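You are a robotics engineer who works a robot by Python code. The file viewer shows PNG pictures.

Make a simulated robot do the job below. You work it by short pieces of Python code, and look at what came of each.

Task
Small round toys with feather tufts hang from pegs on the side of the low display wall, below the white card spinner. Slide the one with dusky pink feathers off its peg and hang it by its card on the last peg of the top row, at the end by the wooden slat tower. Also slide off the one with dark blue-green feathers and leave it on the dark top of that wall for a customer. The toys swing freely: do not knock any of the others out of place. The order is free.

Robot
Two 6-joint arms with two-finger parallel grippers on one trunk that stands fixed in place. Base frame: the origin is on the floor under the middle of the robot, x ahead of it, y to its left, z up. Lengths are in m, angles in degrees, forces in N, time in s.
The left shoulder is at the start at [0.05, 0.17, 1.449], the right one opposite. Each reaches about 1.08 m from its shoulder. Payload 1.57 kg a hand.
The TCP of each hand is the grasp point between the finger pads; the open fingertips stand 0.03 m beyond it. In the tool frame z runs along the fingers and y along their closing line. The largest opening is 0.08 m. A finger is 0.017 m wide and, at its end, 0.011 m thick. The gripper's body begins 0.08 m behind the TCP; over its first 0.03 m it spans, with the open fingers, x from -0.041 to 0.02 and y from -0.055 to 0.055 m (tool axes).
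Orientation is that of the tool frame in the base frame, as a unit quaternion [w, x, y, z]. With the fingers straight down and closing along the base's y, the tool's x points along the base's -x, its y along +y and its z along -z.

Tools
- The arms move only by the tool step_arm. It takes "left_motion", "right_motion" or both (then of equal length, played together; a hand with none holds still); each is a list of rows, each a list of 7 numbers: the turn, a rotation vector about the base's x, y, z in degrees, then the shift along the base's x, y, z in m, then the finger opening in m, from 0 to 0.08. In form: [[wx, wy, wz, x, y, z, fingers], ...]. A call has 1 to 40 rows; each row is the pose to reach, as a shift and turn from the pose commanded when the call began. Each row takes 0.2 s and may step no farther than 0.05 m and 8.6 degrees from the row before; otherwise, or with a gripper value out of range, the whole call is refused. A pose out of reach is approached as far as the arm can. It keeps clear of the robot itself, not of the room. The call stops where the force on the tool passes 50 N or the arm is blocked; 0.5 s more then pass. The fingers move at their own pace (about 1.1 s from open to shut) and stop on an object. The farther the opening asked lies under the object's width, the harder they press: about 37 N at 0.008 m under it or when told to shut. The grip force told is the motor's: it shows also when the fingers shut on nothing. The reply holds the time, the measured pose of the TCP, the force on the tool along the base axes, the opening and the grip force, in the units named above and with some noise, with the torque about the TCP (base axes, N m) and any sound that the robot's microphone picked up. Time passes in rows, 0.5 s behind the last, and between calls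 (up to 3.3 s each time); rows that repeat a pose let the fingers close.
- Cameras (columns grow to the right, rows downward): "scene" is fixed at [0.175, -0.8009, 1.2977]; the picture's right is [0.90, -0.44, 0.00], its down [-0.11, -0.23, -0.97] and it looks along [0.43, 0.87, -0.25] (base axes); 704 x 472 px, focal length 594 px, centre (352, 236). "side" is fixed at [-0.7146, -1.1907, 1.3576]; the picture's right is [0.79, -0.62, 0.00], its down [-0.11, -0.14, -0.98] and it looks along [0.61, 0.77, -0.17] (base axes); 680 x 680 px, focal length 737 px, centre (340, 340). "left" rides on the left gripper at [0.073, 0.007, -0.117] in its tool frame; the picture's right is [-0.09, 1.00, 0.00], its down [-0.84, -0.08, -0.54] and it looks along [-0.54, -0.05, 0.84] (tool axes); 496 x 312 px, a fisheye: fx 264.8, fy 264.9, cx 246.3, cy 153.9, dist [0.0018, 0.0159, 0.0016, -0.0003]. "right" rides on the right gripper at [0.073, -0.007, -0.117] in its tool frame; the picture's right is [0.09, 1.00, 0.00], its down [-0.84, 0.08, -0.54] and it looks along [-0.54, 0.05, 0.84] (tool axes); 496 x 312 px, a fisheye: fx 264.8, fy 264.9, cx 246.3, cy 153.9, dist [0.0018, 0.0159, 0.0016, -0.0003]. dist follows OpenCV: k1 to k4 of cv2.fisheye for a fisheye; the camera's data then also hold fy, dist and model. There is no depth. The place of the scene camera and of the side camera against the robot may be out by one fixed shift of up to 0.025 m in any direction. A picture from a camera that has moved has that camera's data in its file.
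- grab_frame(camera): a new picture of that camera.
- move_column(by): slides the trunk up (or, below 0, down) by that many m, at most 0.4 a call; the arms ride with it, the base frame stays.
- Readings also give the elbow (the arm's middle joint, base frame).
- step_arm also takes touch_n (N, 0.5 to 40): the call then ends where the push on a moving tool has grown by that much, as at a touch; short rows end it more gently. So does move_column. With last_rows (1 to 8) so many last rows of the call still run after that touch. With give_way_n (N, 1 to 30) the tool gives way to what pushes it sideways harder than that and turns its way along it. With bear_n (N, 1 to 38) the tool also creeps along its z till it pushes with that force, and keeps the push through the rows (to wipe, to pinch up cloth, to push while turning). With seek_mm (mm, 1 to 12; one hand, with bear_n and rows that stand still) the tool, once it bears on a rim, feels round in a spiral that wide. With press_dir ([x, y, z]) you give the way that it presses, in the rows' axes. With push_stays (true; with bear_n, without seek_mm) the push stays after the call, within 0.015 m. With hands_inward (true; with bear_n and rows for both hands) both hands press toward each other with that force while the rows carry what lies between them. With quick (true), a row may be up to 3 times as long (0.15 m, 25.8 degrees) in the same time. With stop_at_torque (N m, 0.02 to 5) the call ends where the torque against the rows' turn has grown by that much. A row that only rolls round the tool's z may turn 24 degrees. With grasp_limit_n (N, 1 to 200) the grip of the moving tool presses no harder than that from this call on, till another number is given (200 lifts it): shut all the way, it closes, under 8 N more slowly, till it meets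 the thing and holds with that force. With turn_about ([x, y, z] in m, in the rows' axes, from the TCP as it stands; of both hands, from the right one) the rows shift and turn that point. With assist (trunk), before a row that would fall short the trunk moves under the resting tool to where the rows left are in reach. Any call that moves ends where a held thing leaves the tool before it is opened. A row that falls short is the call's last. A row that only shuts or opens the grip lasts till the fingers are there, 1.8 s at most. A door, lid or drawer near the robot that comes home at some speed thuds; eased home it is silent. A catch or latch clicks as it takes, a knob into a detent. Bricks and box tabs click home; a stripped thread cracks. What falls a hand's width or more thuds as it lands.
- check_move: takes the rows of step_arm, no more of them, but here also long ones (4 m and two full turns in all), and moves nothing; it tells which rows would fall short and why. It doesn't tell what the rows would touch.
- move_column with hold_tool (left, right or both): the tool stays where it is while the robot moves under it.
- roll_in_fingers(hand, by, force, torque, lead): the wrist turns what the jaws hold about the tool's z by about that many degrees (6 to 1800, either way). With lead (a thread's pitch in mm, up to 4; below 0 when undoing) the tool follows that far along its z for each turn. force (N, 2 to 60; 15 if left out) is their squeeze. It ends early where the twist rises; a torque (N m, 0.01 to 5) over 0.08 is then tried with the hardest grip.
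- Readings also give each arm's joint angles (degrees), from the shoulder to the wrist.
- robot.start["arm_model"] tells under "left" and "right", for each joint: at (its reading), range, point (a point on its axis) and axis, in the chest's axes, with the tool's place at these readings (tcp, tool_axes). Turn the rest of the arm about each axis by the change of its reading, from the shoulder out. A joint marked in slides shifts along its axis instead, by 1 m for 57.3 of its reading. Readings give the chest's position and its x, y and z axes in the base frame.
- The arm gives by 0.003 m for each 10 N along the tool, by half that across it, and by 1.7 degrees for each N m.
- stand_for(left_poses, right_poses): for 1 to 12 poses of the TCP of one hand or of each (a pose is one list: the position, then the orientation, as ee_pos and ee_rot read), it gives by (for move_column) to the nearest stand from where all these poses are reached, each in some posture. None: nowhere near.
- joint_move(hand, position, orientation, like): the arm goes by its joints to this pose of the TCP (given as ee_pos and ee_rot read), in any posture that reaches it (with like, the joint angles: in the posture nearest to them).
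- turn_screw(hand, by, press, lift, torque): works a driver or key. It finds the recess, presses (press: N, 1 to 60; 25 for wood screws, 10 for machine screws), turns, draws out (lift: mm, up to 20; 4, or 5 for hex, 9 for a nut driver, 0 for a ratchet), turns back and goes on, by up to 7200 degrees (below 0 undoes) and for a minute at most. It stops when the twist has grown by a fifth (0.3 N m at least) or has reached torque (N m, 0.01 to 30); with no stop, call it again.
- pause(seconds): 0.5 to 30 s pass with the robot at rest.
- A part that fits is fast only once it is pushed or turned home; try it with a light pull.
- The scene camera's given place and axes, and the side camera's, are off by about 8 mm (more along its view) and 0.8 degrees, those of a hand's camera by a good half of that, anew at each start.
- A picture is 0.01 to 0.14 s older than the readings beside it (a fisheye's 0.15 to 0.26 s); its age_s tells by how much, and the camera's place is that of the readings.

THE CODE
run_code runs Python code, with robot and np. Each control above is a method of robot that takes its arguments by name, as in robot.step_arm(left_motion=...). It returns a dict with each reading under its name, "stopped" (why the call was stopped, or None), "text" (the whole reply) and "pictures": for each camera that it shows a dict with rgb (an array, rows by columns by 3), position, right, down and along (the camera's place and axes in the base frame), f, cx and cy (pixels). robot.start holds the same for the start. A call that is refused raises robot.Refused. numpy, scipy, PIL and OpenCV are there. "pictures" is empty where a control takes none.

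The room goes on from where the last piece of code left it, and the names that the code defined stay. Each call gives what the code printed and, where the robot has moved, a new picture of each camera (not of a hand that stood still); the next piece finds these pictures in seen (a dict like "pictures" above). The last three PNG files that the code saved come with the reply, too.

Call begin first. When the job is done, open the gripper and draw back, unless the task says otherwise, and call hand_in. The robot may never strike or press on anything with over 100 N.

Request:
begin()

```text
The code runs in /workdir/runs/start0.
t: 0.0
left_ee_pos: [0.7936, 0.1701, 1.2263]
left_ee_rot: [0.0, 0.0, 1.0, 0.0]
left_wrist_force: [-0.3, 0.1, -0.1]
left_torque: [0.02, 0.0, 0.02]
left_grip_width: 0.0801
left_grip_force: 0.0
left_joint angles: [0.0, 0.0, 8.2, 11.5, 0.0, -90.0, 0.0]
left_elbow: [0.6907, 0.1709, 1.4501]
right_ee_pos: [0.7935, -0.1699, 1.2272]
right_ee_rot: [-0.001, 0.0, 1.0, -0.001]
right_wrist_force: [-0.1, 0.2, -0.5]
right_torque: [-0.04, -0.02, 0.0]
right_grip_width: 0.0802
right_grip_force: 0.2
right_joint angles: [0.0, 0.0, 8.8, 10.9, 0.0, -90.0, 0.0]
right_elbow: [0.6944, -0.1716, 1.4479]
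trunk travel left (down, up): [-0.954, 0.016]
chest position: [0.001, -0.0004, 1.448]
chest axes: [[1.0, 0.0, -0.0009], [0.0, 1.0, 0.0], [0.0009, 0.0, 1.0]]
at 0 s; pictures: scene, right, left, side
```

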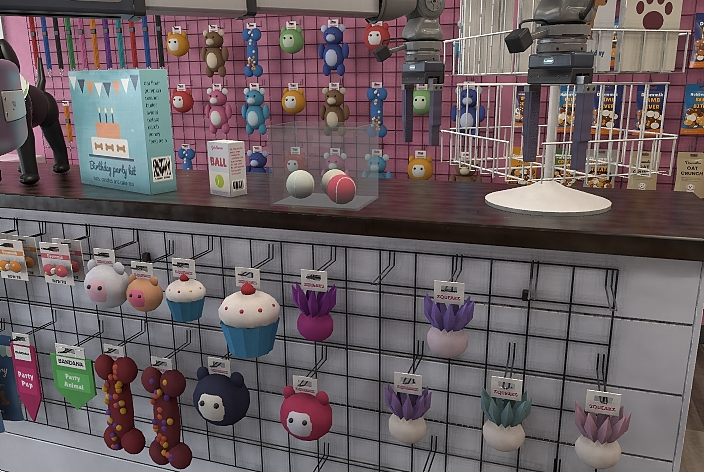

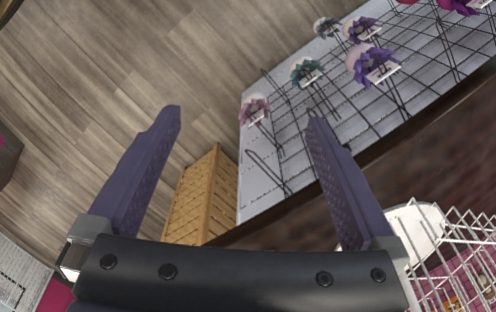

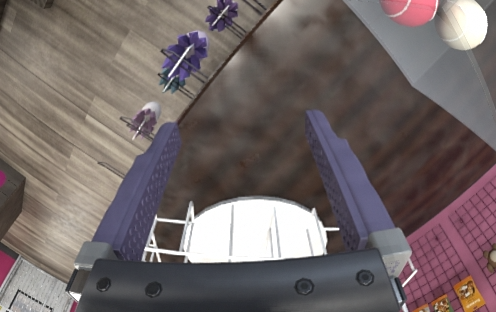

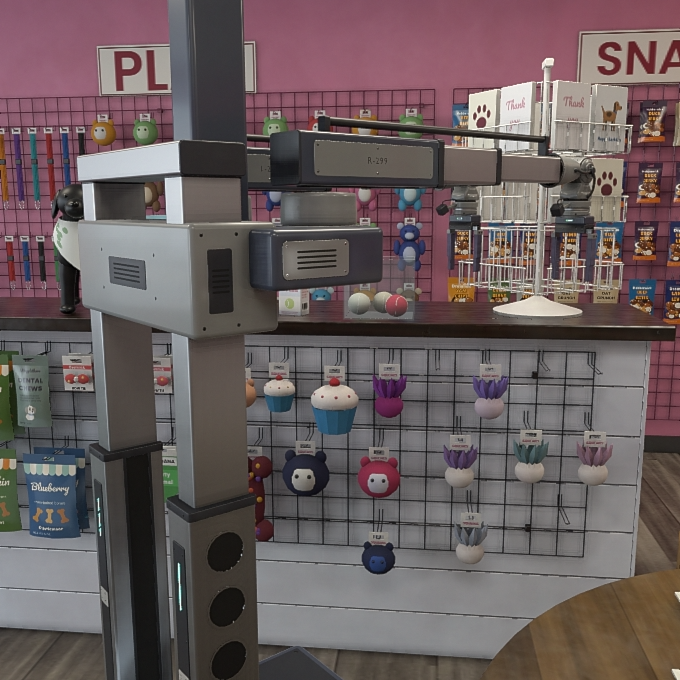

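```python
import json, pprint
from PIL import Image
import cv2
s=robot.start
print(s.keys())
pprint.pprint(s['arm_model'])
for k,p in s['pictures'].items():
    print(k,{a:b for a,b in p.items() if a!='rgb'})
def crop(p,box,scale,name):
    im=Image.fromarray(p['rgb'] if isinstance(p,dict) else p).crop(box)
    im=im.resize((int(im.width*scale),int(im.height*scale)),Image.BICUBIC); im.save(name)
P0=s['pictures']
crop(P0['scene'],(360,220,704,472),3.5,'a.png')
crop(P0['side'],(400,300,680,600),3.5,'b.png')
crop(P0['right'],(200,0,496,250),4,'c.png')
```

```text
dict_keys(['stopped', 'text', 't', 'left_ee_pos', 'left_ee_rot', 'left_wrist_force', 'left_torque', 'left_grip_width', 'left_grip_force', 'left_joint angles', 'left_elbow', 'right_ee_pos', 'right_ee_rot', 'right_wrist_force', 'right_torque', 'right_grip_width', 'right_grip_force', 'right_joint angles', 'right_elbow', 'trunk travel left (down, up)', 'chest position', 'chest axes', 'pictures', 'arm_model'])
{'left': {'at': [0.0, 0.0, 8.17, 11.45, 0.0, -90.0, 0.0],
          'axis': [[-0.0009, 0.0, 1.0],
                   [0.0, 0.0, 0.0],
                   [1.0, 0.0, 0.0009],
                   [1.0, 0.0, 0.0009],
                   [-1.0, 0.0, -0.0009],
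                   [0.0, -1.0, 0.0],
                   [-0.0009, 0.0, 1.0]],
          'point': [[0.0488, 0.17, -0.1093],
                    [0.0487, 0.17, 0.0007],
                    [0.4713, 0.17, 0.0011],
                    [0.6912, 0.17, 0.0013],
                    [0.6912, 0.17, 0.0013],
                    [0.7912, 0.17, 0.0014],
                    [0.7913, 0.17, -0.0636]],
          'range': [[-107.0, 107.0],
                    [0.0, 0.0],
                    [0.0, 14.0],
                    [0.0, 14.0],
                    [-164.0, 164.0],
                    [-115.0, 115.0],
                    [-172.0, 172.0]],
          'slides': [False, False, True, True, False, False, False],
          'tcp': [0.7914, 0.17, -0.2186],
          'tool_axes': [[-1.0, 0.0001, -0.0009],
                        [0.0001, 1.0, 0.0],
                        [0.0009, 0.0, -1.0]]},
 'right': {'at': [0.0, 0.0, 8.75, 10.88, 0.0, -90.0, 0.0],
           'axis': [[0.0009, 0.0, -1.0],
                    [0.0, 0.0, 0.0],
                    [1.0, 0.0, 0.0009],
                    [1.0, 0.0, 0.0009],
                    [1.0, 0.0, 0.0009],
                    [0.0, -1.0, 0.0001],
                    [0.0009, -0.0001, -1.0]],
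           'point': [[0.0488, -0.17, -0.1093],
                     [0.0487, -0.17, 0.0007],
                     [0.4814, -0.17, 0.0011],
                     [0.6912, -0.17, 0.0013],
                     [0.6912, -0.17, 0.0013],
                     [0.7912, -0.17, 0.0014],
                     [0.7913, -0.17, -0.0636]],
           'range': [[-107.0, 107.0],
                     [0.0, 0.0],
                     [0.0, 14.0],
                     [0.0, 14.0],
                     [-164.0, 164.0],
                     [-115.0, 115.0],
                     [-172.0, 172.0]],
           'slides': [False, False, True, True, False, False, False],
           'tcp': [0.7914, -0.17, -0.2186],
           'tool_axes': [[-1.0, 0.0001, -0.0009],
                         [0.0001, 1.0, -0.0001],
                         [0.0009, -0.0001, -1.0]]}}
scene {'position': array([ 0.175 , -0.8009,  1.2977]), 'right': array([ 0.8961, -0.4438,  0.    ]), 'down': array([-0.1123, -0.2267, -0.9675]), 'along': array([ 0.4294,  0.867 , -0.253 ]), 'f': 594.3, 'cx': 352.0, 'cy': 236.0, 'age_s': 0.017}
right {'position': array([ 0.7214, -0.1778,  1.3456]), 'right': array([-9.190e-02,  9.958e-01, -3.000e-04]), 'down': array([0.8367, 0.0774, 0.5421]), 'along': array([ 0.5398,  0.0496, -0.8403]), 'f': 264.8, 'cx': 246.3, 'cy': 153.9, 'fy': 264.9, 'dist': array([ 0.0018,  0.0159,  0.0016, -0.0003]), 'model': 'fisheye', 'age_s': 0.162}
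left {'position': array([0.7212, 0.1788, 1.3452]), 'right': array([0.0927, 0.9956, 0.0011]), 'down': array([ 0.8374, -0.0787,  0.5409]), 'along': array([ 0.5387, -0.0492, -0.8411]), 'f': 264.8, 'cx': 246.3, 'cy': 153.9, 'fy': 264.9, 'dist': array([ 0.0018,  0.0159,  0.0016, -0.0003]), 'model': 'fisheye', 'age_s': 0.208}
side {'position': array([-0.7146, -1.1907,  1.3576]), 'right': array([ 0.785 , -0.6195,  0.    ]), 'down': array([-0.1076, -0.1363, -0.9848]), 'along': array([ 0.61  ,  0.7731, -0.1737]), 'f': 736.9, 'cx': 340.0, 'cy': 340.0, 'age_s': 0.034}
at 0 s; pictures: a.png, b.png, c.png
```

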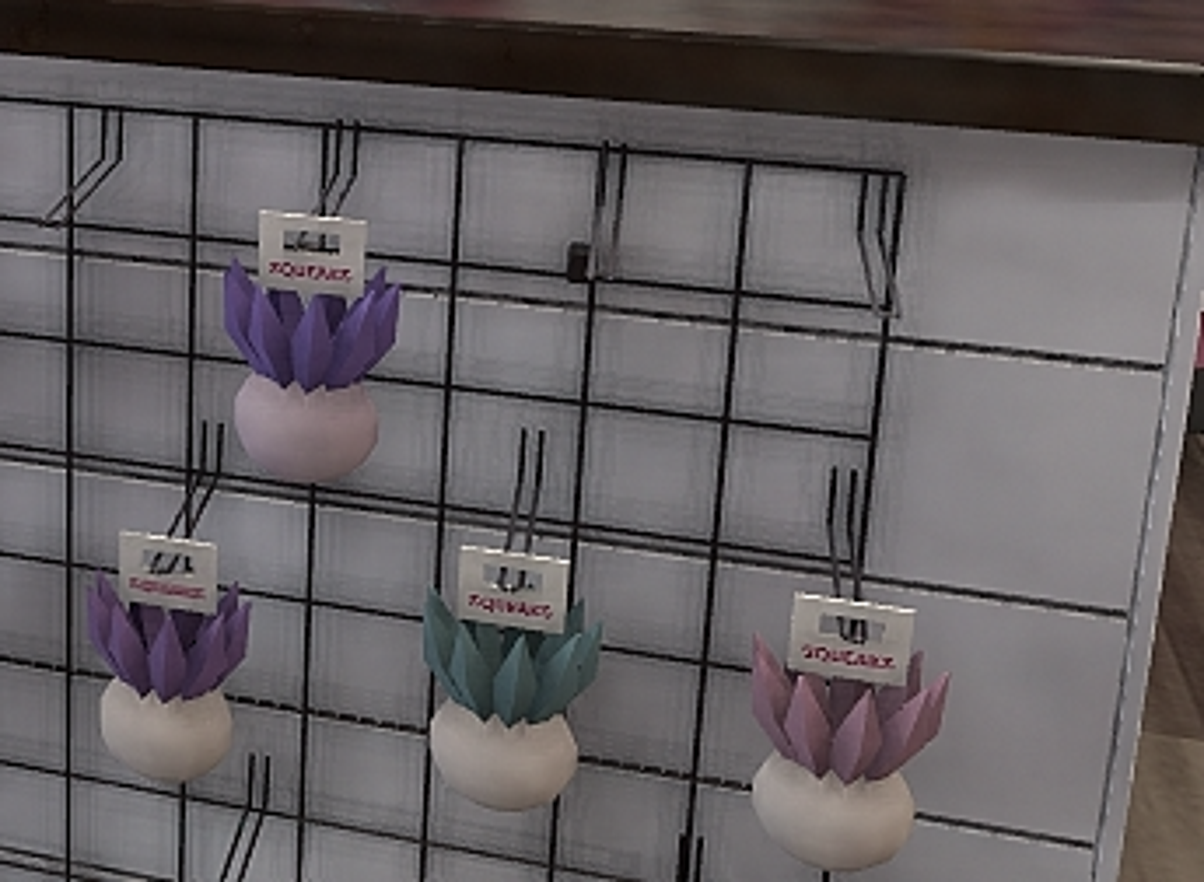

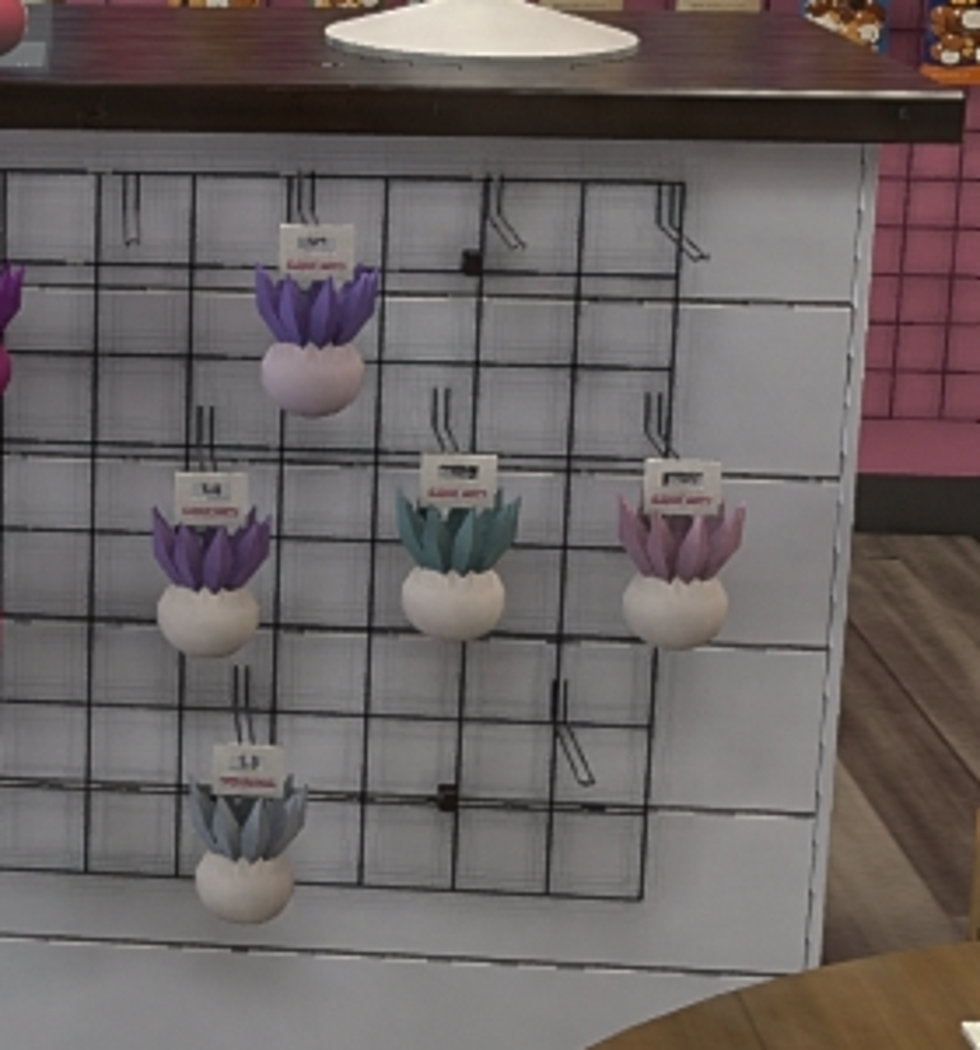

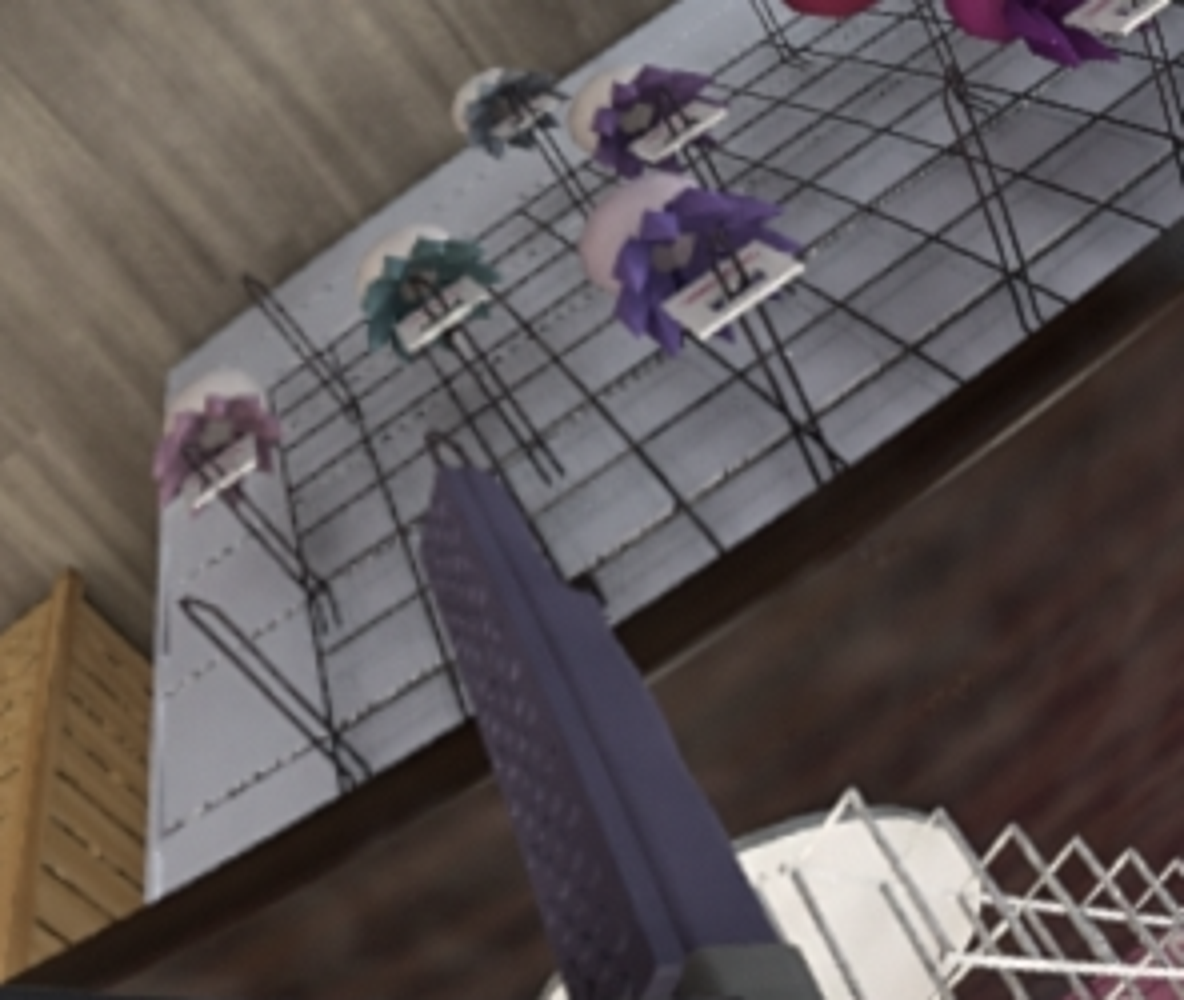

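```python
from scipy.spatial.transform import Rotation as Rot
from scipy.optimize import least_squares
np.set_printoptions(precision=4,suppress=True)
def camR(p): return np.array([p['right'],p['down'],p['along']])
def ray(p,u,v):
    if p.get('model')=='fisheye':
        K=np.array([[p['f'],0,p['cx']],[0,p['fy'],p['cy']],[0,0,1]])
        x=(u-p['cx'])/p['f']; y=(v-p['cy'])/p['fy']; td=np.hypot(x,y); t=td; k=p['dist']
        for _ in range(20): t=td/(1+k[0]*t**2+k[1]*t**4+k[2]*t**6+k[3]*t**8)
        d=np.array([x/td*np.sin(t),y/td*np.sin(t),np.cos(t)]) if td>1e-9 else np.array([0,0,1.])
    else:
        d=np.array([(u-p['cx'])/p['f'],(v-p['cy'])/p['f'],1.])
    d=camR(p).T@d
    return np.array(p['position']),d/np.linalg.norm(d)
def proj(p,X):
    X=np.atleast_2d(X); c=(X-np.array(p['position']))@camR(p).T
    if p.get('model')=='fisheye':
        r=np.hypot(c[:,0],c[:,1])+1e-12; t=np.arctan2(r,c[:,2]); k=p['dist']
        td=t*(1+k[0]*t**2+k[1]*t**4+k[2]*t**6+k[3]*t**8)
        o=np.c_[p['cx']+p['f']*td*c[:,0]/r,p['cy']+p['fy']*td*c[:,1]/r]
    else: o=np.c_[p['cx']+p['f']*c[:,0]/c[:,2],p['cy']+p['f']*c[:,1]/c[:,2]]
    return o.squeeze()
def tri(obs):
    A=np.zeros((3,3));b=np.zeros(3)
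    rs=[ray(p,u,v) for p,u,v in obs]
    for o,d in rs:
        M=np.eye(3)-np.outer(d,d);A+=M;b+=M@o
    X=np.linalg.solve(A,b)
    return X,[round(float(np.linalg.norm(np.cross(X-o,d))*1000),1) for o,d in rs]
def sc(u,v): return (P0['scene'],360+u/3.5-.5,220+v/3.5-.5)
def sd(u,v): return (P0['side'],400+u/3.5-.5,300+v/3.5-.5)
def rg(u,v): return (P0['right'],200+u/4-.5,v/4-.5)
pts={'pegtip':[sc(888,316),sd(703,258),rg(185,602)],
'pegbend':[sc(870,232),sd(665,225),rg(335,745)],
'peg2tip':[sc(604,277),sd(518,246),rg(432,435)],
'peg4tip':[sc(50,222),sd(132,243),rg(952,85)],
'pinkTL':[sc(793,593),sd(645,459),rg(256,462)],
'pinkTR':[sc(916,608),sd(722,461),rg(195,508)],
'tealTL':[sc(460,546),sd(421,453),rg(488,294)],
'tealTR':[sc(571,560),sd(497,455),rg(408,351)],
'purTL':[sc(260,211),sd(280,224),rg(803,268)],
'purTR':[sc(368,220),sd(354,225),rg(703,338)],
'pinkball':[sc(833,808),sd(675,608),rg(218,415)],
'tealball':[sc(504,753),sd(454,600),rg(412,278)],
'purball':[sc(306,424),sd(313,375),rg(652,245)],
'gridTR':[sc(904,175),sd(684,184)],
'clip':[sc(578,262),sd(472,262),rg(585,592)],
}
for k,o in pts.items(): print(k,*tri(o))
print('spinner base',tri([(P0['scene'],548,203),(P0['side'],538,311)]))
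print('redball',tri([(P0['scene'],341,189),(P0['side'],396,305),(P0['left'],408,-3)]))
print('whiteball',tri([(P0['scene'],334,183),(P0['side'],383,302),(P0['left'],463,24)]))
print(robot.start['text'])
```

```text
pegtip [ 0.9753 -0.1537  0.9346] [11.3, 12.5, 2.2]
pegbend [ 1.0537 -0.0713  0.9366] [12.0, 12.9, 1.1]
peg2tip [ 0.8828 -0.0583  0.9381] [13.3, 13.9, 1.0]
peg4tip [0.684  0.1521 0.932 ] [12.5, 10.8, 2.6]
pinkTL [ 0.9776 -0.1133  0.7688] [12.9, 12.8, 0.6]
pinkTR [ 1.0166 -0.1512  0.7689] [15.1, 11.1, 6.2]
tealTL [0.8593 0.0065 0.7666] [13.3, 12.6, 0.9]
tealTR [ 0.8996 -0.0345  0.7678] [13.1, 12.4, 0.9]
purTL [0.781  0.0902 0.9432] [11.9, 11.6, 1.1]
purTR [0.8207 0.0499 0.9442] [12.4, 12.0, 1.3]
pinkball [ 0.9982 -0.1332  0.6499] [14.8, 12.8, 2.6]
tealball [ 0.8839 -0.0118  0.646 ] [14.9, 13.2, 2.0]
purball [0.8045 0.0727 0.823 ] [13.1, 11.9, 1.5]
gridTR [ 1.1066 -0.0487  0.957 ] [12.0, 12.0]
clip [0.9774 0.0562 0.8926] [11.4, 11.9, 0.5]
spinner base (array([1.1617, 0.1949, 1.0397]), [12.4, 12.4])
redball (array([0.7134, 0.3512, 1.0799]), [10.6, 11.3, 1.4])
whiteball (array([0.7356, 0.4351, 1.079 ]), [10.7, 10.2, 1.7])
t: 0.0
left_ee_pos: [0.7936, 0.1701, 1.2263]
left_ee_rot: [0.0, 0.0, 1.0, 0.0]
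left_wrist_force: [-0.3, 0.1, -0.1]
left_torque: [0.02, 0.0, 0.02]
left_grip_width: 0.0801
left_grip_force: 0.0
left_joint angles: [0.0, 0.0, 8.2, 11.5, 0.0, -90.0, 0.0]
left_elbow: [0.6907, 0.1709, 1.4501]
right_ee_pos: [0.7935, -0.1699, 1.2272]
right_ee_rot: [-0.001, 0.0, 1.0, -0.001]
right_wrist_force: [-0.1, 0.2, -0.5]
right_torque: [-0.04, -0.02, 0.0]
right_grip_width: 0.0802
right_grip_force: 0.2
right_joint angles: [0.0, 0.0, 8.8, 10.9, 0.0, -90.0, 0.0]
right_elbow: [0.6944, -0.1716, 1.4479]
trunk travel left (down, up): [-0.954, 0.016]
chest position: [0.001, -0.0004, 1.448]
chest axes: [[1.0, 0.0, -0.0009], [0.0, 1.0, 0.0], [0.0009, 0.0, 1.0]]
at 0 s; pictures: none, as the robot has not moved
```

```python
def onz(p,u,v,z):
    o,d=ray(p,u,v); return o+d*(z-o[2])/d[2]
def W(X):
    X=np.array(X); return np.array([(X[0]-X[1])/2**.5,(X[0]+X[1])/2**.5,X[2]])
for k,o in pts.items(): print(k,W(tri(o)[0]))
print('tower floor',onz(P0['right'],218,145,0),onz(P0['right'],185,170,0),onz(P0['right'],237,163,0))
print('wall floor',onz(P0['right'],242,93,0),onz(P0['right'],370,0,0))
for uv in [(200,249),(300,198),(380,157),(490,76)]: print('counter edge R',W(onz(P0['right'],*uv,1.04)))
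for uv in [(282,3),(230,62),(180,120)]: print('counter edge L',W(onz(P0['left'],*uv,1.04)))
for uv in [(0,195),(350,217),(700,238)]: print('counter edge S',W(onz(P0['scene'],*uv,1.03)))
for uv in [(272,205),(355,212),(378,197),(485,203),(611,205),(548,214)]: print('on counter S',W(onz(P0['scene'],*uv,1.03)))
for z in (0.6,0.75,0.9):
    print(z,[onz(P0['side'],*uv,z) for uv in [(485,665),(520,625),(580,590),(680,570)]], onz(P0['right'],10,10,z))
print('dark thing',onz(P0['right'],22,148,0),onz(P0['left'],24,177,0),tri([(P0['right'],22,148),(P0['left'],24,177)]))
crop(P0['side'],(0,0,680,680),1.8,'a.png')
crop(P0['scene'],(0,0,704,472),2,'b.png')
crop(P0['right'],(0,0,496,312),2.5,'c.png')
```

```text
pegtip [0.7983 0.5809 0.9346]
pegbend [0.7955 0.6946 0.9366]
peg2tip [0.6654 0.583  0.9381]
peg4tip [0.3761 0.5913 0.932 ]
pinkTL [0.7713 0.6112 0.7688]
pinkTR [0.8257 0.6119 0.7689]
tealTL [0.603  0.6122 0.7666]
tealTR [0.6605 0.6117 0.7678]
purTL [0.4884 0.616  0.9432]
purTR [0.5451 0.6156 0.9442]
pinkball [0.8    0.6116 0.6499]
tealball [0.6334 0.6167 0.646 ]
purball [0.5175 0.6202 0.823 ]
gridTR [0.8169 0.748  0.957 ]
clip [0.6514 0.7308 0.8926]
tower floor [ 1.5386 -0.2716  0.    ] [ 1.7445 -0.4791  0.    ] [ 1.6578 -0.1495  0.    ]
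wall floor [ 1.2021 -0.1569  0.    ] [0.6013 0.4422 0.    ]
counter edge R [0.9691 0.6462 1.04  ]
counter edge R [0.7496 0.6538 1.04  ]
counter edge R [0.6099 0.6695 1.04  ]
counter edge R [0.3765 0.6679 1.04  ]
counter edge L [0.3584 0.6668 1.04  ]
counter edge L [0.449  0.6666 1.04  ]
counter edge L [0.549  0.6624 1.04  ]
counter edge S [-0.5693  0.6265  1.03  ]
counter edge S [0.3101 0.6704 1.03  ]
counter edge S [0.9467 0.7099 1.03  ]
on counter S [0.1069 0.7287 1.03  ]
on counter S [0.3048 0.7187 1.03  ]
on counter S [0.304  0.8943 1.03  ]
on counter S [0.5532 0.9029 1.03  ]
on counter S [0.8213 0.9698 1.03  ]
on counter S [0.6901 0.8283 1.03  ]
0.6 [array([ 0.1788, -0.4542,  0.6   ]), array([ 0.3238, -0.4133,  0.6   ]), array([ 0.5224, -0.4073,  0.6   ]), array([ 0.7635, -0.4903,  0.6   ])] [ 0.6955 -0.9862  0.6   ]
0.75 [array([ 0.0019, -0.6   ,  0.75  ]), array([ 0.1182, -0.5672,  0.75  ]), array([ 0.2775, -0.5624,  0.75  ]), array([ 0.4709, -0.629 ,  0.75  ])] [ 0.7007 -0.8235  0.75  ]
0.9 [array([-0.175 , -0.7459,  0.9   ]), array([-0.0874, -0.7211,  0.9   ]), array([ 0.0326, -0.7175,  0.9   ]), array([ 0.1782, -0.7677,  0.9   ])] [ 0.7059 -0.6609  0.9   ]
dark thing [ 1.6925 -1.8469  0.    ] [ 1.6389 -1.8107  0.    ] (array([ 1.6391, -1.7796,  0.0374]), [21.7, 21.7])
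at 0 s; pictures: a.png, b.png, c.png
```

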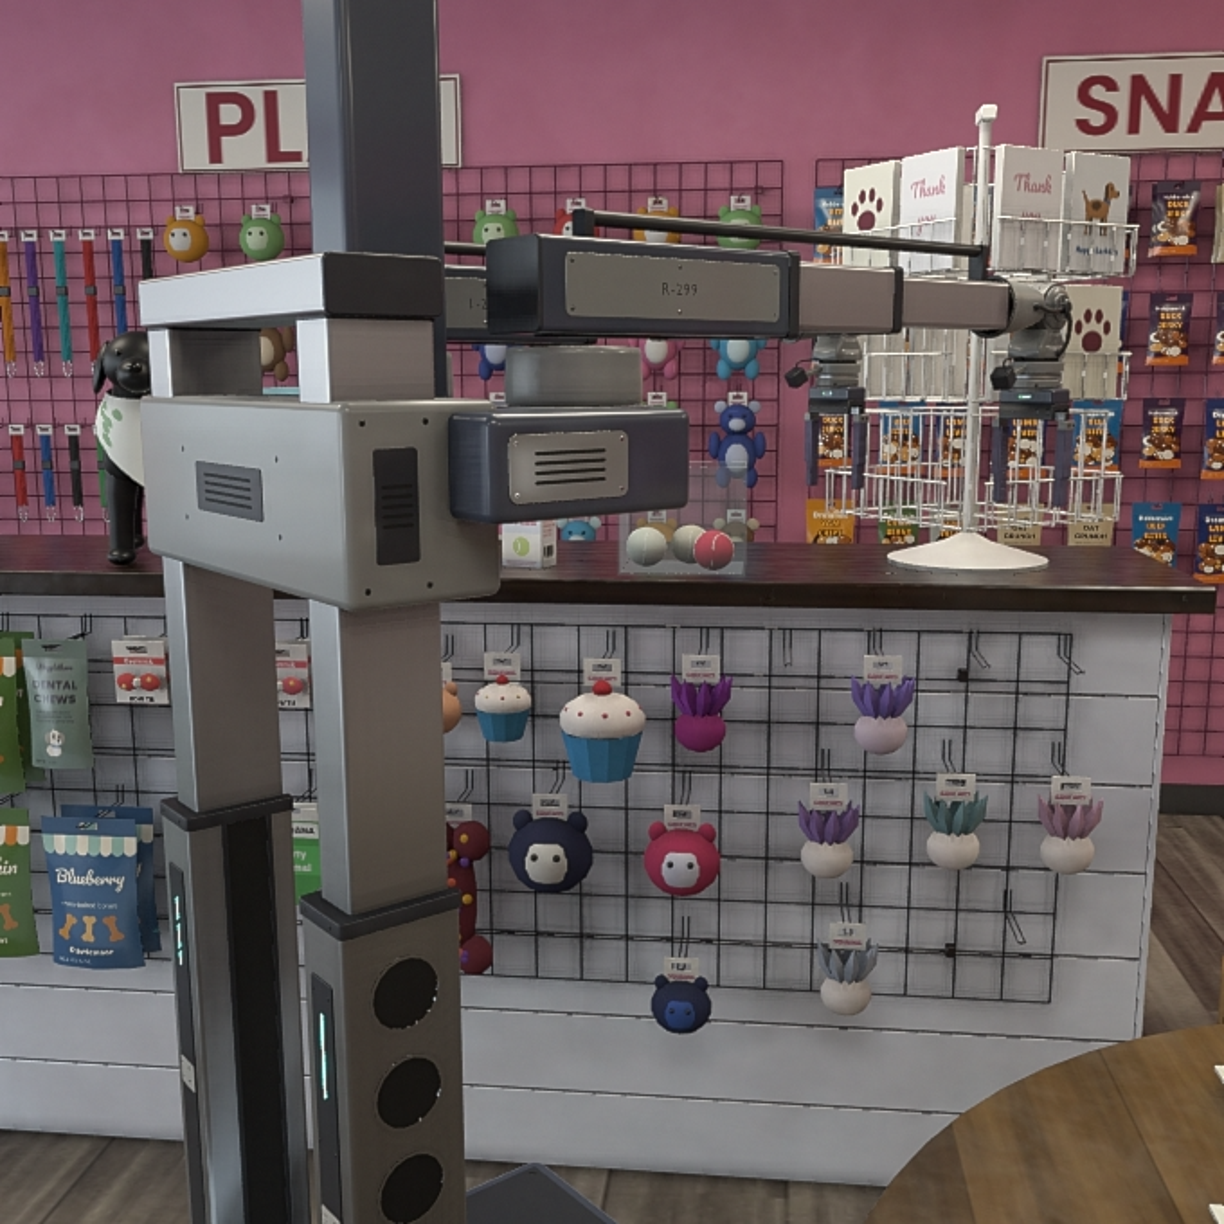

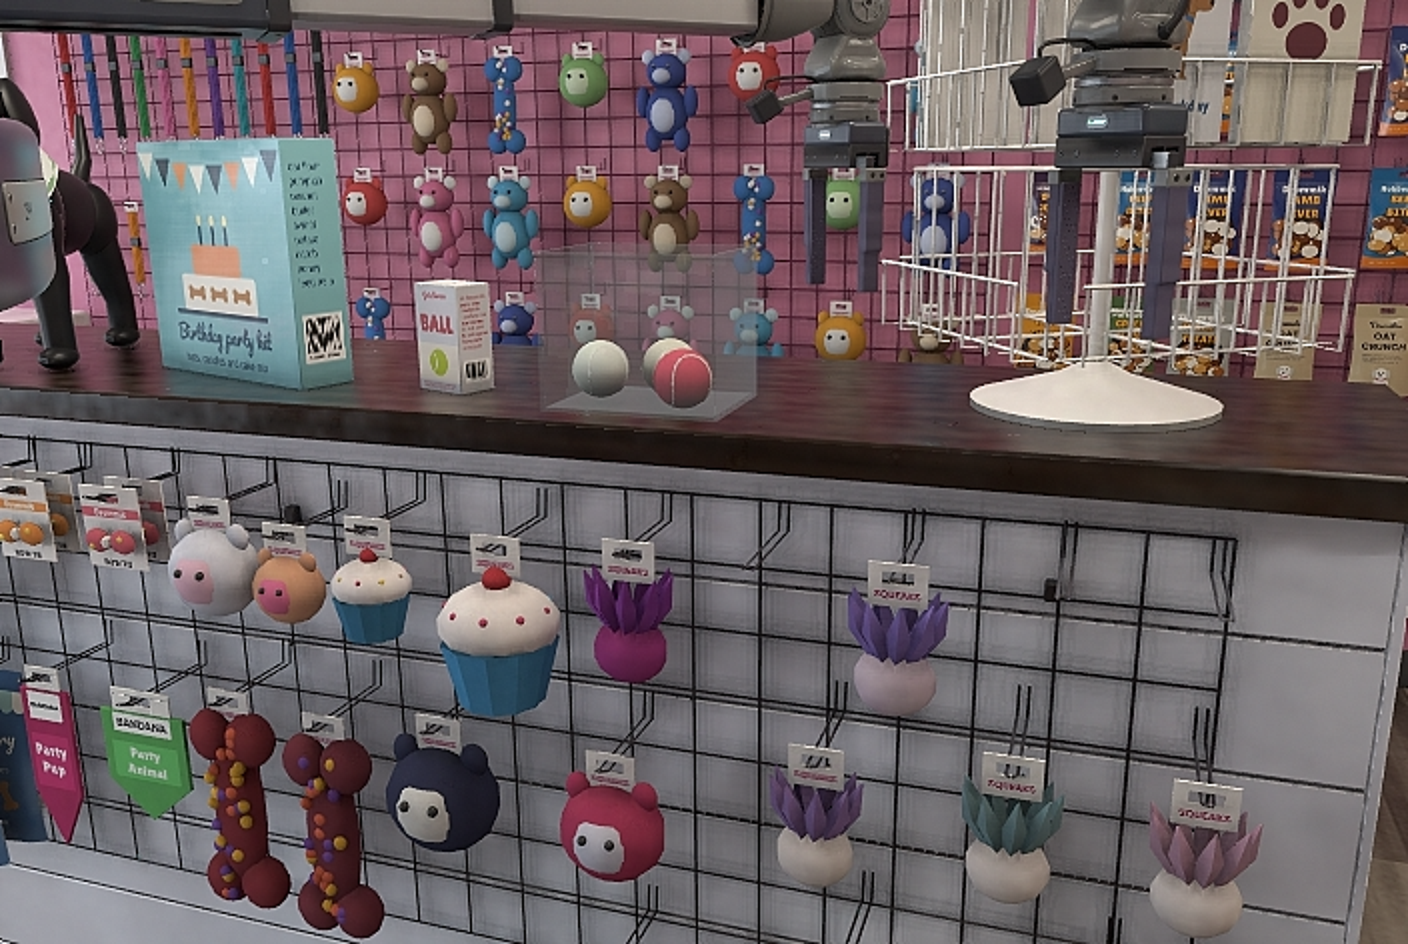

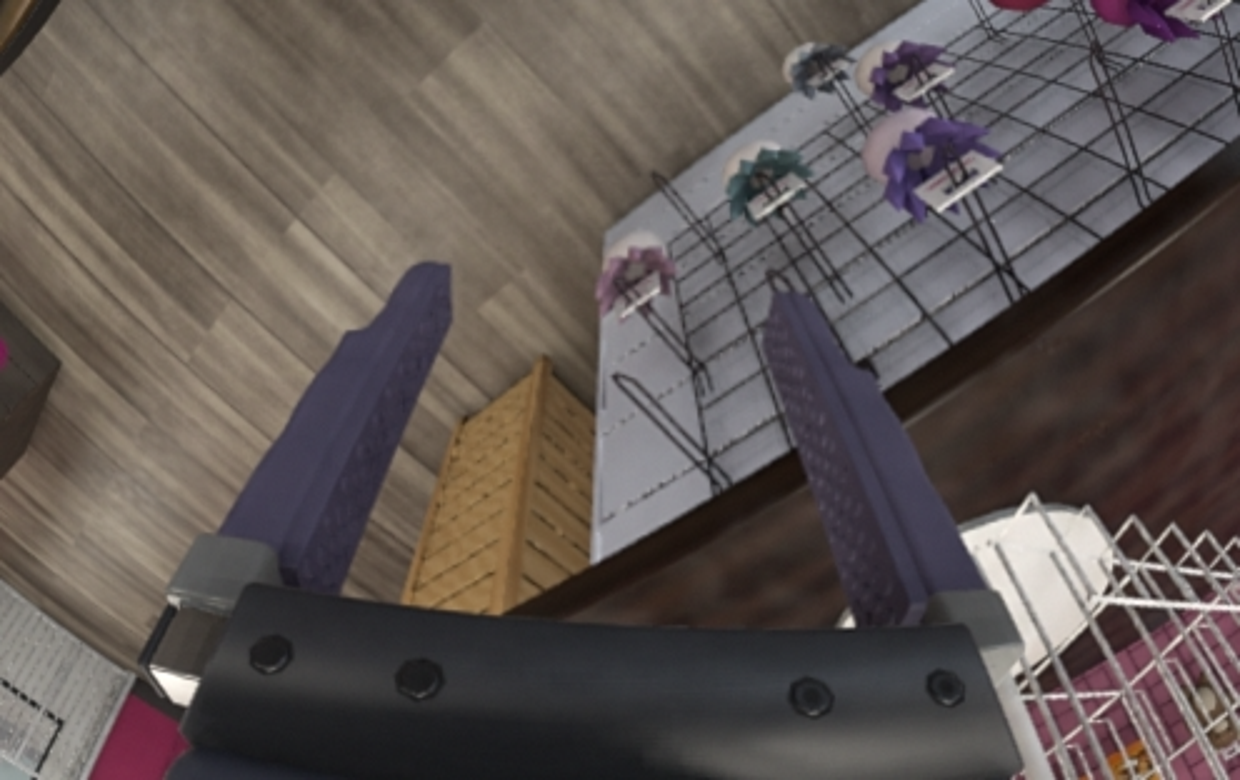

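```python
AM=robot.start['arm_model']
S_=np.array([1,-1,0])/2**.5; N_=np.array([1,1,0])/2**.5; Z_=np.array([0,0,1.])
def B(w): return w[0]*S_+w[1]*N_+w[2]*Z_
def q2R(q): return Rot.from_quat([q[1],q[2],q[3],q[0]])
def R2q(R):
    q=R.as_quat(); return [q[3],q[0],q[1],q[2]]
def fk(h,q,chest):
    m=AM[h]; p=np.array(m['tcp']); R=np.array(m['tool_axes']).T
    for i in range(6,-1,-1):
        a=np.array(m['axis'][i]); d=q[i]-m['at'][i]
        if np.linalg.norm(a)<.5: continue
        a=a/np.linalg.norm(a)
        if m['slides'][i]: p=p+a*d/57.3
        else:
            r=Rot.from_rotvec(a*np.radians(d)).as_matrix(); c=np.array(m['point'][i]); p=c+r@(p-c); R=r@R
    return p+np.array(chest),Rot.from_matrix(R)
last=robot.start
def show(r,hs=('right',)):
    global last; last=r
    print('t',r['t'],'stopped',r['stopped'],'chest',r.get('chest position'))
    for h in hs:
        R=q2R(r[h+'_ee_rot']).as_matrix()
        print(h,'W',W(r[h+'_ee_pos']),'z',W(R[:,2]),'x',W(R[:,0]),'F',W(r[h+'_wrist_force']).round(2),'T',W(r[h+'_torque']).round(3),'g',r[h+'_grip_width'],r[h+'_grip_force'],'q',r[h+'_joint angles'])
    for k in r:
        if 'sound' in k or 'heard' in k or 'mic' in k: print(k,r[k])
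def jrows(h,q1,n,g):
    q0=np.array(last[h+'_joint angles']); c=last['chest position']
    p0,R0=fk(h,q0,c); rows=[]
    for i in range(1,n+1):
        p,R=fk(h,q0+(np.array(q1)-q0)*i/n,c)
        rows.append(list(np.degrees((R*R0.inv()).as_rotvec()))+list(p-p0)+[g])
    return rows
L=jrows('left',[-8,0,0.5,0.5,0,-90,0],16,0.08)
Rr=jrows('right',[8,0,4,4,0,-90,0],16,0.08)
print(L[-1],Rr[-1])
print(robot.check_move(left_motion=L,right_motion=Rr)['text'])
r=robot.step_arm(left_motion=L,right_motion=Rr); show(r,('left','right')); print(r['text'])
```

```text
[np.float64(0.00719999708400804), np.float64(-4.1969917229080035e-16), np.float64(-7.999996760001971), np.float64(-0.3304159155638485), np.float64(-0.05811102677664805), np.float64(-0.0002973743240075599), 0.08] [np.float64(0.007199997084001645), np.float64(-1.1190725710318828e-16), np.float64(-7.999996760001968), np.float64(-0.2094391094023147), np.float64(-0.07508868778381836), np.float64(-0.00018849519846209084), 0.08]
every row is in reach
t 3.8 stopped None chest [0.0001, -0.0008, 1.4479]
left W [0.2473 0.4059 1.228 ] z [-0.0026  0.003  -1.    ] x [-0.7965 -0.6047  0.0003] F [0.  0.  0.5] T [ 0.     0.028 -0.02 ] g 0.0801 0.1 q [-8.1, 0.0, 0.1, 0.8, -0.2, -90.1, 0.4]
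right W [0.5865 0.2394 1.2289] z [ 0.  0. -1.] x [-0.7977 -0.6031  0.    ] F [-0.64  0.21 -0.6 ] T [ 0.014  0.    -0.02 ] g 0.0802 0.0 q [8.0, 0.0, 3.0, 5.0, 0.0, -90.0, -0.2]
t: 3.8
left_ee_pos: [0.4619, 0.1121, 1.228]
left_ee_rot: [0.0, 0.068, 0.998, 0.002]
left_wrist_force: [0.0, 0.0, 0.5]
left_torque: [0.02, 0.02, -0.02]
left_grip_width: 0.0801
left_grip_force: 0.1
left_joint angles: [-8.1, 0.0, 0.1, 0.8, -0.2, -90.1, 0.4]
left_elbow: [0.3642, 0.1264, 1.4492]
right_ee_pos: [0.584, -0.2455, 1.2289]
right_ee_rot: [0.0, 0.069, 0.998, 0.0]
right_wrist_force: [-0.3, 0.6, -0.6]
right_torque: [0.01, -0.01, -0.02]
right_grip_width: 0.0802
right_grip_force: 0.0
right_joint angles: [8.0, 0.0, 3.0, 5.0, 0.0, -90.0, -0.2]
right_elbow: [0.485, -0.2305, 1.4467]
left joints allow a turn about the tool's z of: [170.0, -170.0]
right joints allow a turn about the tool's z of: [170.0, -170.0]
trunk travel left (down, up): [-0.954, 0.016]
chest position: [0.0001, -0.0008, 1.4479]
chest axes: [[1.0, 0.0, -0.0001], [0.0, 1.0, 0.0002], [0.0001, -0.0002, 1.0]]
at 4 s; pictures: scene, right, left, side
```

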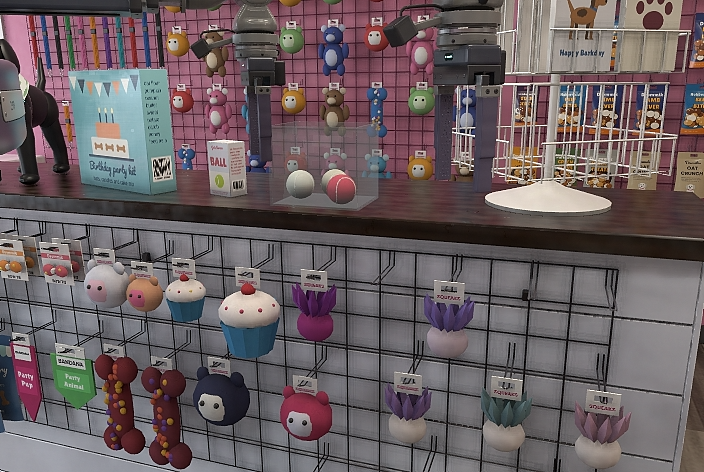

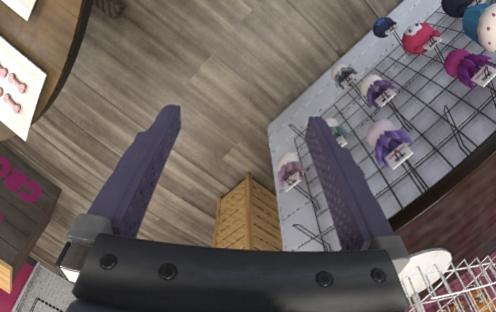

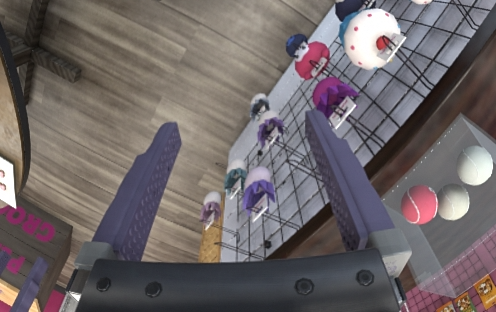

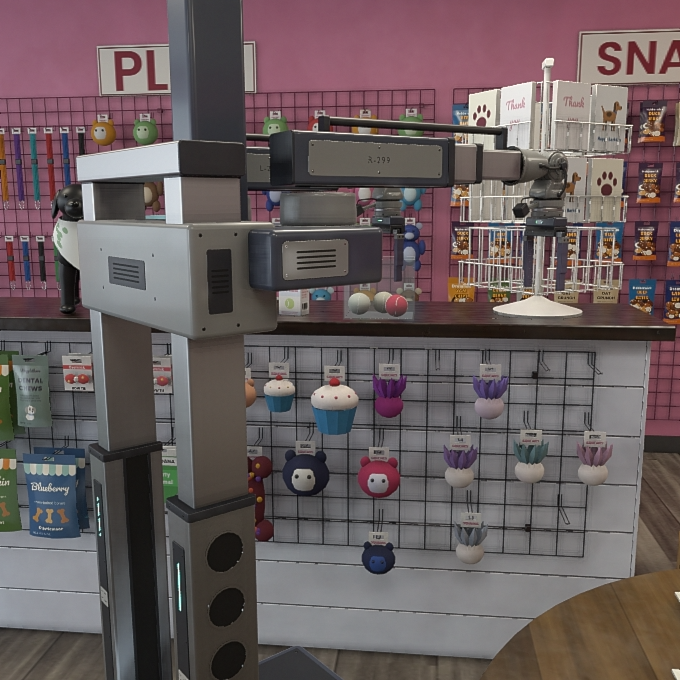

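```python
hist=[dict(seen)]
Rr=jrows('right',[12,0,5,6,90,-33,90],32,0.08)
print(Rr[-1]); 
p,R=fk('right',[12,0,5,6,90,-33,90],last['chest position']); print(W(p),R.as_matrix())
c=robot.check_move(right_motion=Rr)['text']; print(c)
if c.startswith('every'):
    r=robot.step_arm(right_motion=Rr); show(r,('left','right'))
```

```text
[np.float64(114.08161015040358), np.float64(13.177507404319137), np.float64(-111.03972152982789), np.float64(0.24987862544120443), np.float64(0.030806265685287715), np.float64(0.22024911007537185), 0.08]
[0.7412 0.437  1.4494] [[-0.0008  0.3584  0.9336]
 [ 0.     -0.9336  0.3584]
 [ 1.      0.0003  0.0008]]
every row is in reach
t 11.1 stopped None chest [0.0004, -0.0008, 1.4479]
left W [0.2473 0.406  1.2279] z [-0.0028  0.0002 -1.    ] x [-0.7965 -0.6047  0.0021] F [-0.92  0.64  0.4 ] T [-0.035 -0.021 -0.01 ] g 0.0801 0.1 q [-8.1, 0.0, 0.1, 0.8, -0.1, -90.1, 0.3]
right W [0.7399 0.4381 1.4495] z [ 0.4012  0.916  -0.0017] x [ 0.0063 -0.0009  1.    ] F [-0.57  0.57 -0.2 ] T [0.021 0.021 0.02 ] g 0.0802 0.0 q [12.1, 0.0, 4.6, 6.3, 89.9, -33.3, 90.2]
at 11 s; pictures: scene, right, side
```

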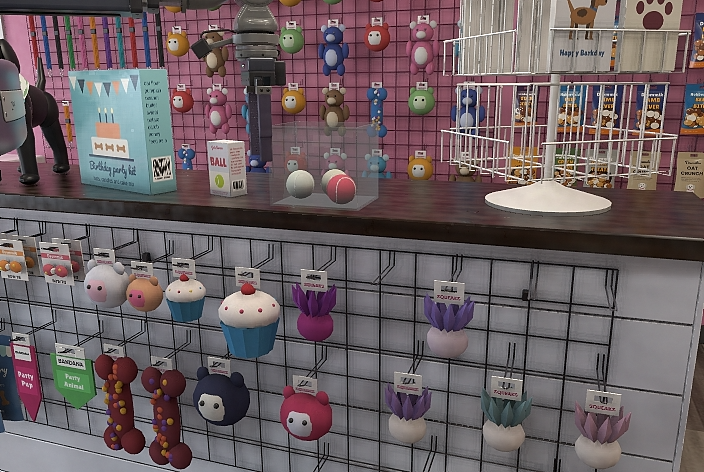

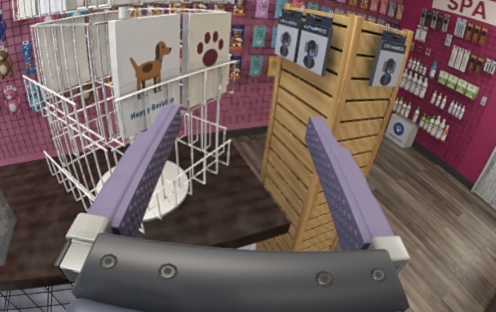

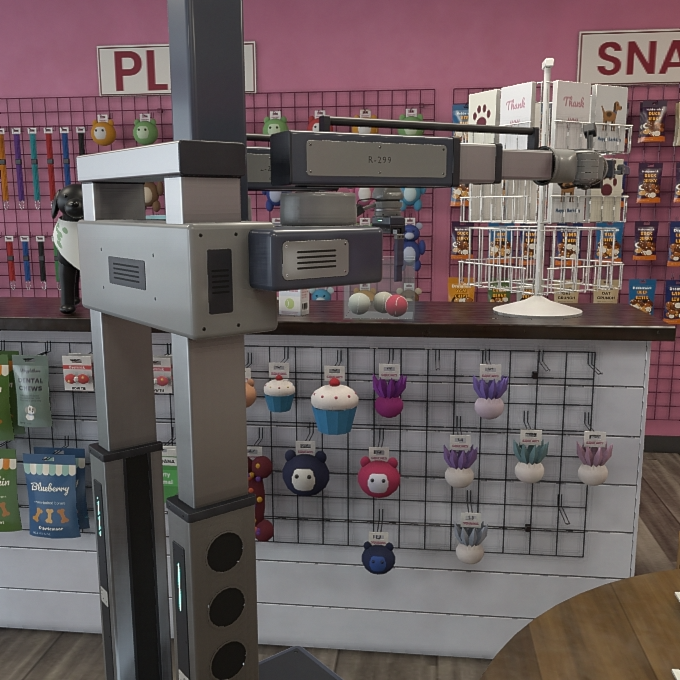

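```python
hist.append(dict(seen))
def toolR(yaw=0,pitch=0,roll=0):
    # yaw: deg from wall normal toward +s ; pitch: deg downward
    R0=Rot.from_matrix(np.array([Z_,np.cross(N_,Z_),N_]).T)
    return Rot.from_rotvec(-Z_*np.radians(yaw))*Rot.from_rotvec(-S_*np.radians(pitch))*R0*Rot.from_rotvec([0,0,np.radians(roll)])
def rows_to(h,w,R=None,g=0.08,v=0.02,wv=5,n=None,hold=0):
    p0=np.array(last[h+'_ee_pos']); R0=q2R(last[h+'_ee_rot'])
    d=B(w)-p0; rv=np.degrees((R*R0.inv()).as_rotvec()) if R is not None else np.zeros(3)
    if n is None: n=max(2,int(np.ceil(1.5*max(np.linalg.norm(d)/v,np.linalg.norm(rv)/wv))))
    n=min(n,40-hold)
    t=np.arange(1,n+1)/n; t=3*t**2-2*t**3
    rows=[[float(x) for x in list(rv*a)+list(d*a)+[g]] for a in t]
    return rows+[rows[-1]]*hold
def go(h,w,R=None,g=0.08,v=0.02,wv=5,n=None,hold=0,**kw):
    rows=rows_to(h,w,R,g,v,wv,n,hold)
    c=robot.check_move(**{h+'_motion':rows})['text']
    if not c.startswith('every'): print(c); raise RuntimeError('reach')
    r=robot.step_arm(**{h+'_motion':rows},**kw); show(r,(h,)); return r
def col(by,**kw):
    r=robot.move_column(by=by,**kw); show(r); return r
print(toolR().as_matrix())
go('right',[0.72,0.45,1.4495],toolR())
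col(-0.24)
```

```text
[[-0.      0.7071  0.7071]
 [ 0.     -0.7071  0.7071]
 [ 1.      0.      0.    ]]
t 13.1 stopped None chest [0.0004, -0.0009, 1.4479]
right W [0.7201 0.4499 1.4486] z [0.005  1.     0.0015] x [-0.0037 -0.0015  1.    ] F [-0.07  0.35 -0.6 ] T [ 0.021  0.007 -0.02 ] g 0.0802 0.3 q [15.8, 0.0, 6.1, 7.9, 90.1, -60.4, 89.8]
t 16.1 stopped None chest [-0.0003, -0.0006, 1.2083]
right W [0.72   0.45   1.2083] z [0.0063 1.     0.0047] x [-0.0035 -0.0047  1.    ] F [ 0.28  0.28 -0.2 ] T [0.014 0.042 0.02 ] g 0.0802 0.2 q [15.8, 0.0, 6.1, 7.9, 90.2, -60.4, 89.7]
at 16 s; pictures: scene, right, left, side
```

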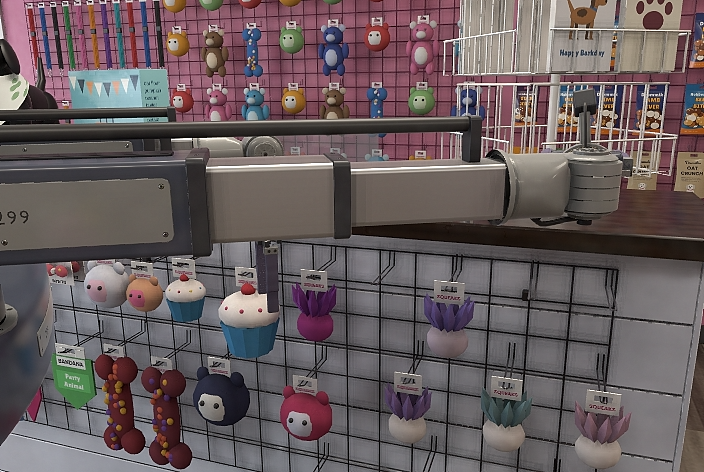

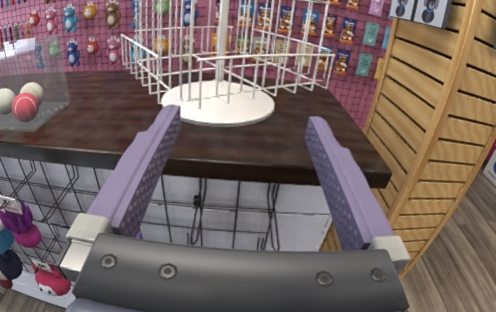

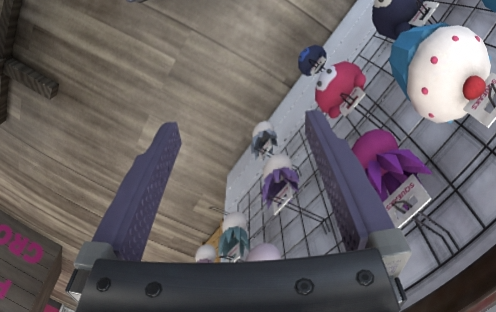

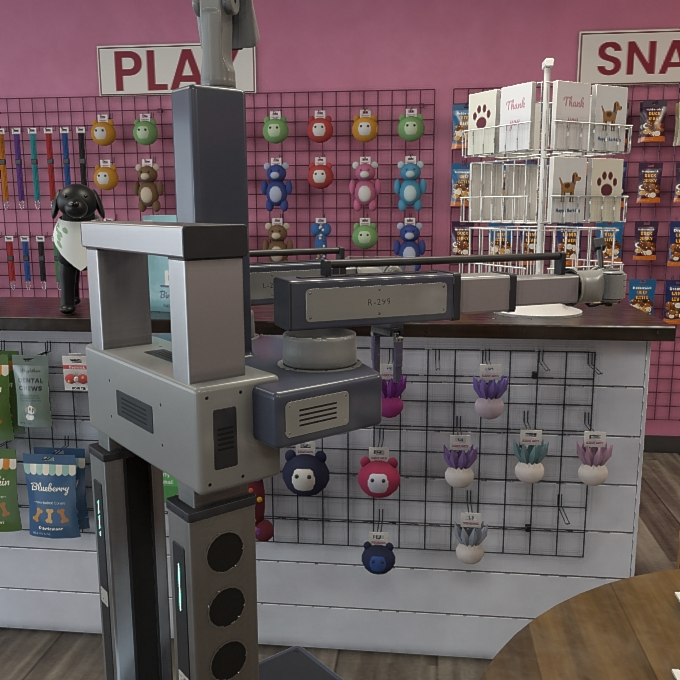

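```python
hist.append(dict(seen))
col(-0.268)
go('right',[0.795,0.50,0.94],toolR())
pa=robot.grab_frame(camera='right')
print(pa.keys())
def grab(c='right'):
    return robot.grab_frame(camera=c)['pictures'][c]
V={}
V['peg_a']=grab()
crop(V['peg_a'],(0,0,496,312),2.5,'a.png')
```

```text
t 19.8 stopped None chest [-0.0004, -0.0009, 0.9408]
right W [0.7195 0.4488 0.9415] z [0.0063 1.     0.0021] x [-0.0024 -0.0021  1.    ] F [ 0.21  0.07 -0.5 ] T [ 0.007 -0.007  0.01 ] g 0.0802 0.1 q [15.8, 0.0, 6.1, 7.9, 90.2, -60.4, 89.7]
t 21.9 stopped None chest [-0.0002, -0.0009, 0.9408]
right W [0.7947 0.5004 0.9397] z [-0.0045  1.      0.0002] x [-0.0032 -0.0002  1.    ] F [ 0.64  1.06 -0.1 ] T [0.014 0.014 0.02 ] g 0.0802 0.1 q [15.3, 0.0, 8.8, 10.5, 90.0, -60.5, 89.8]
dict_keys(['stopped', 'text', 'taken', 'pictures'])
at 22 s; pictures: scene, right, left, side, a.png
```

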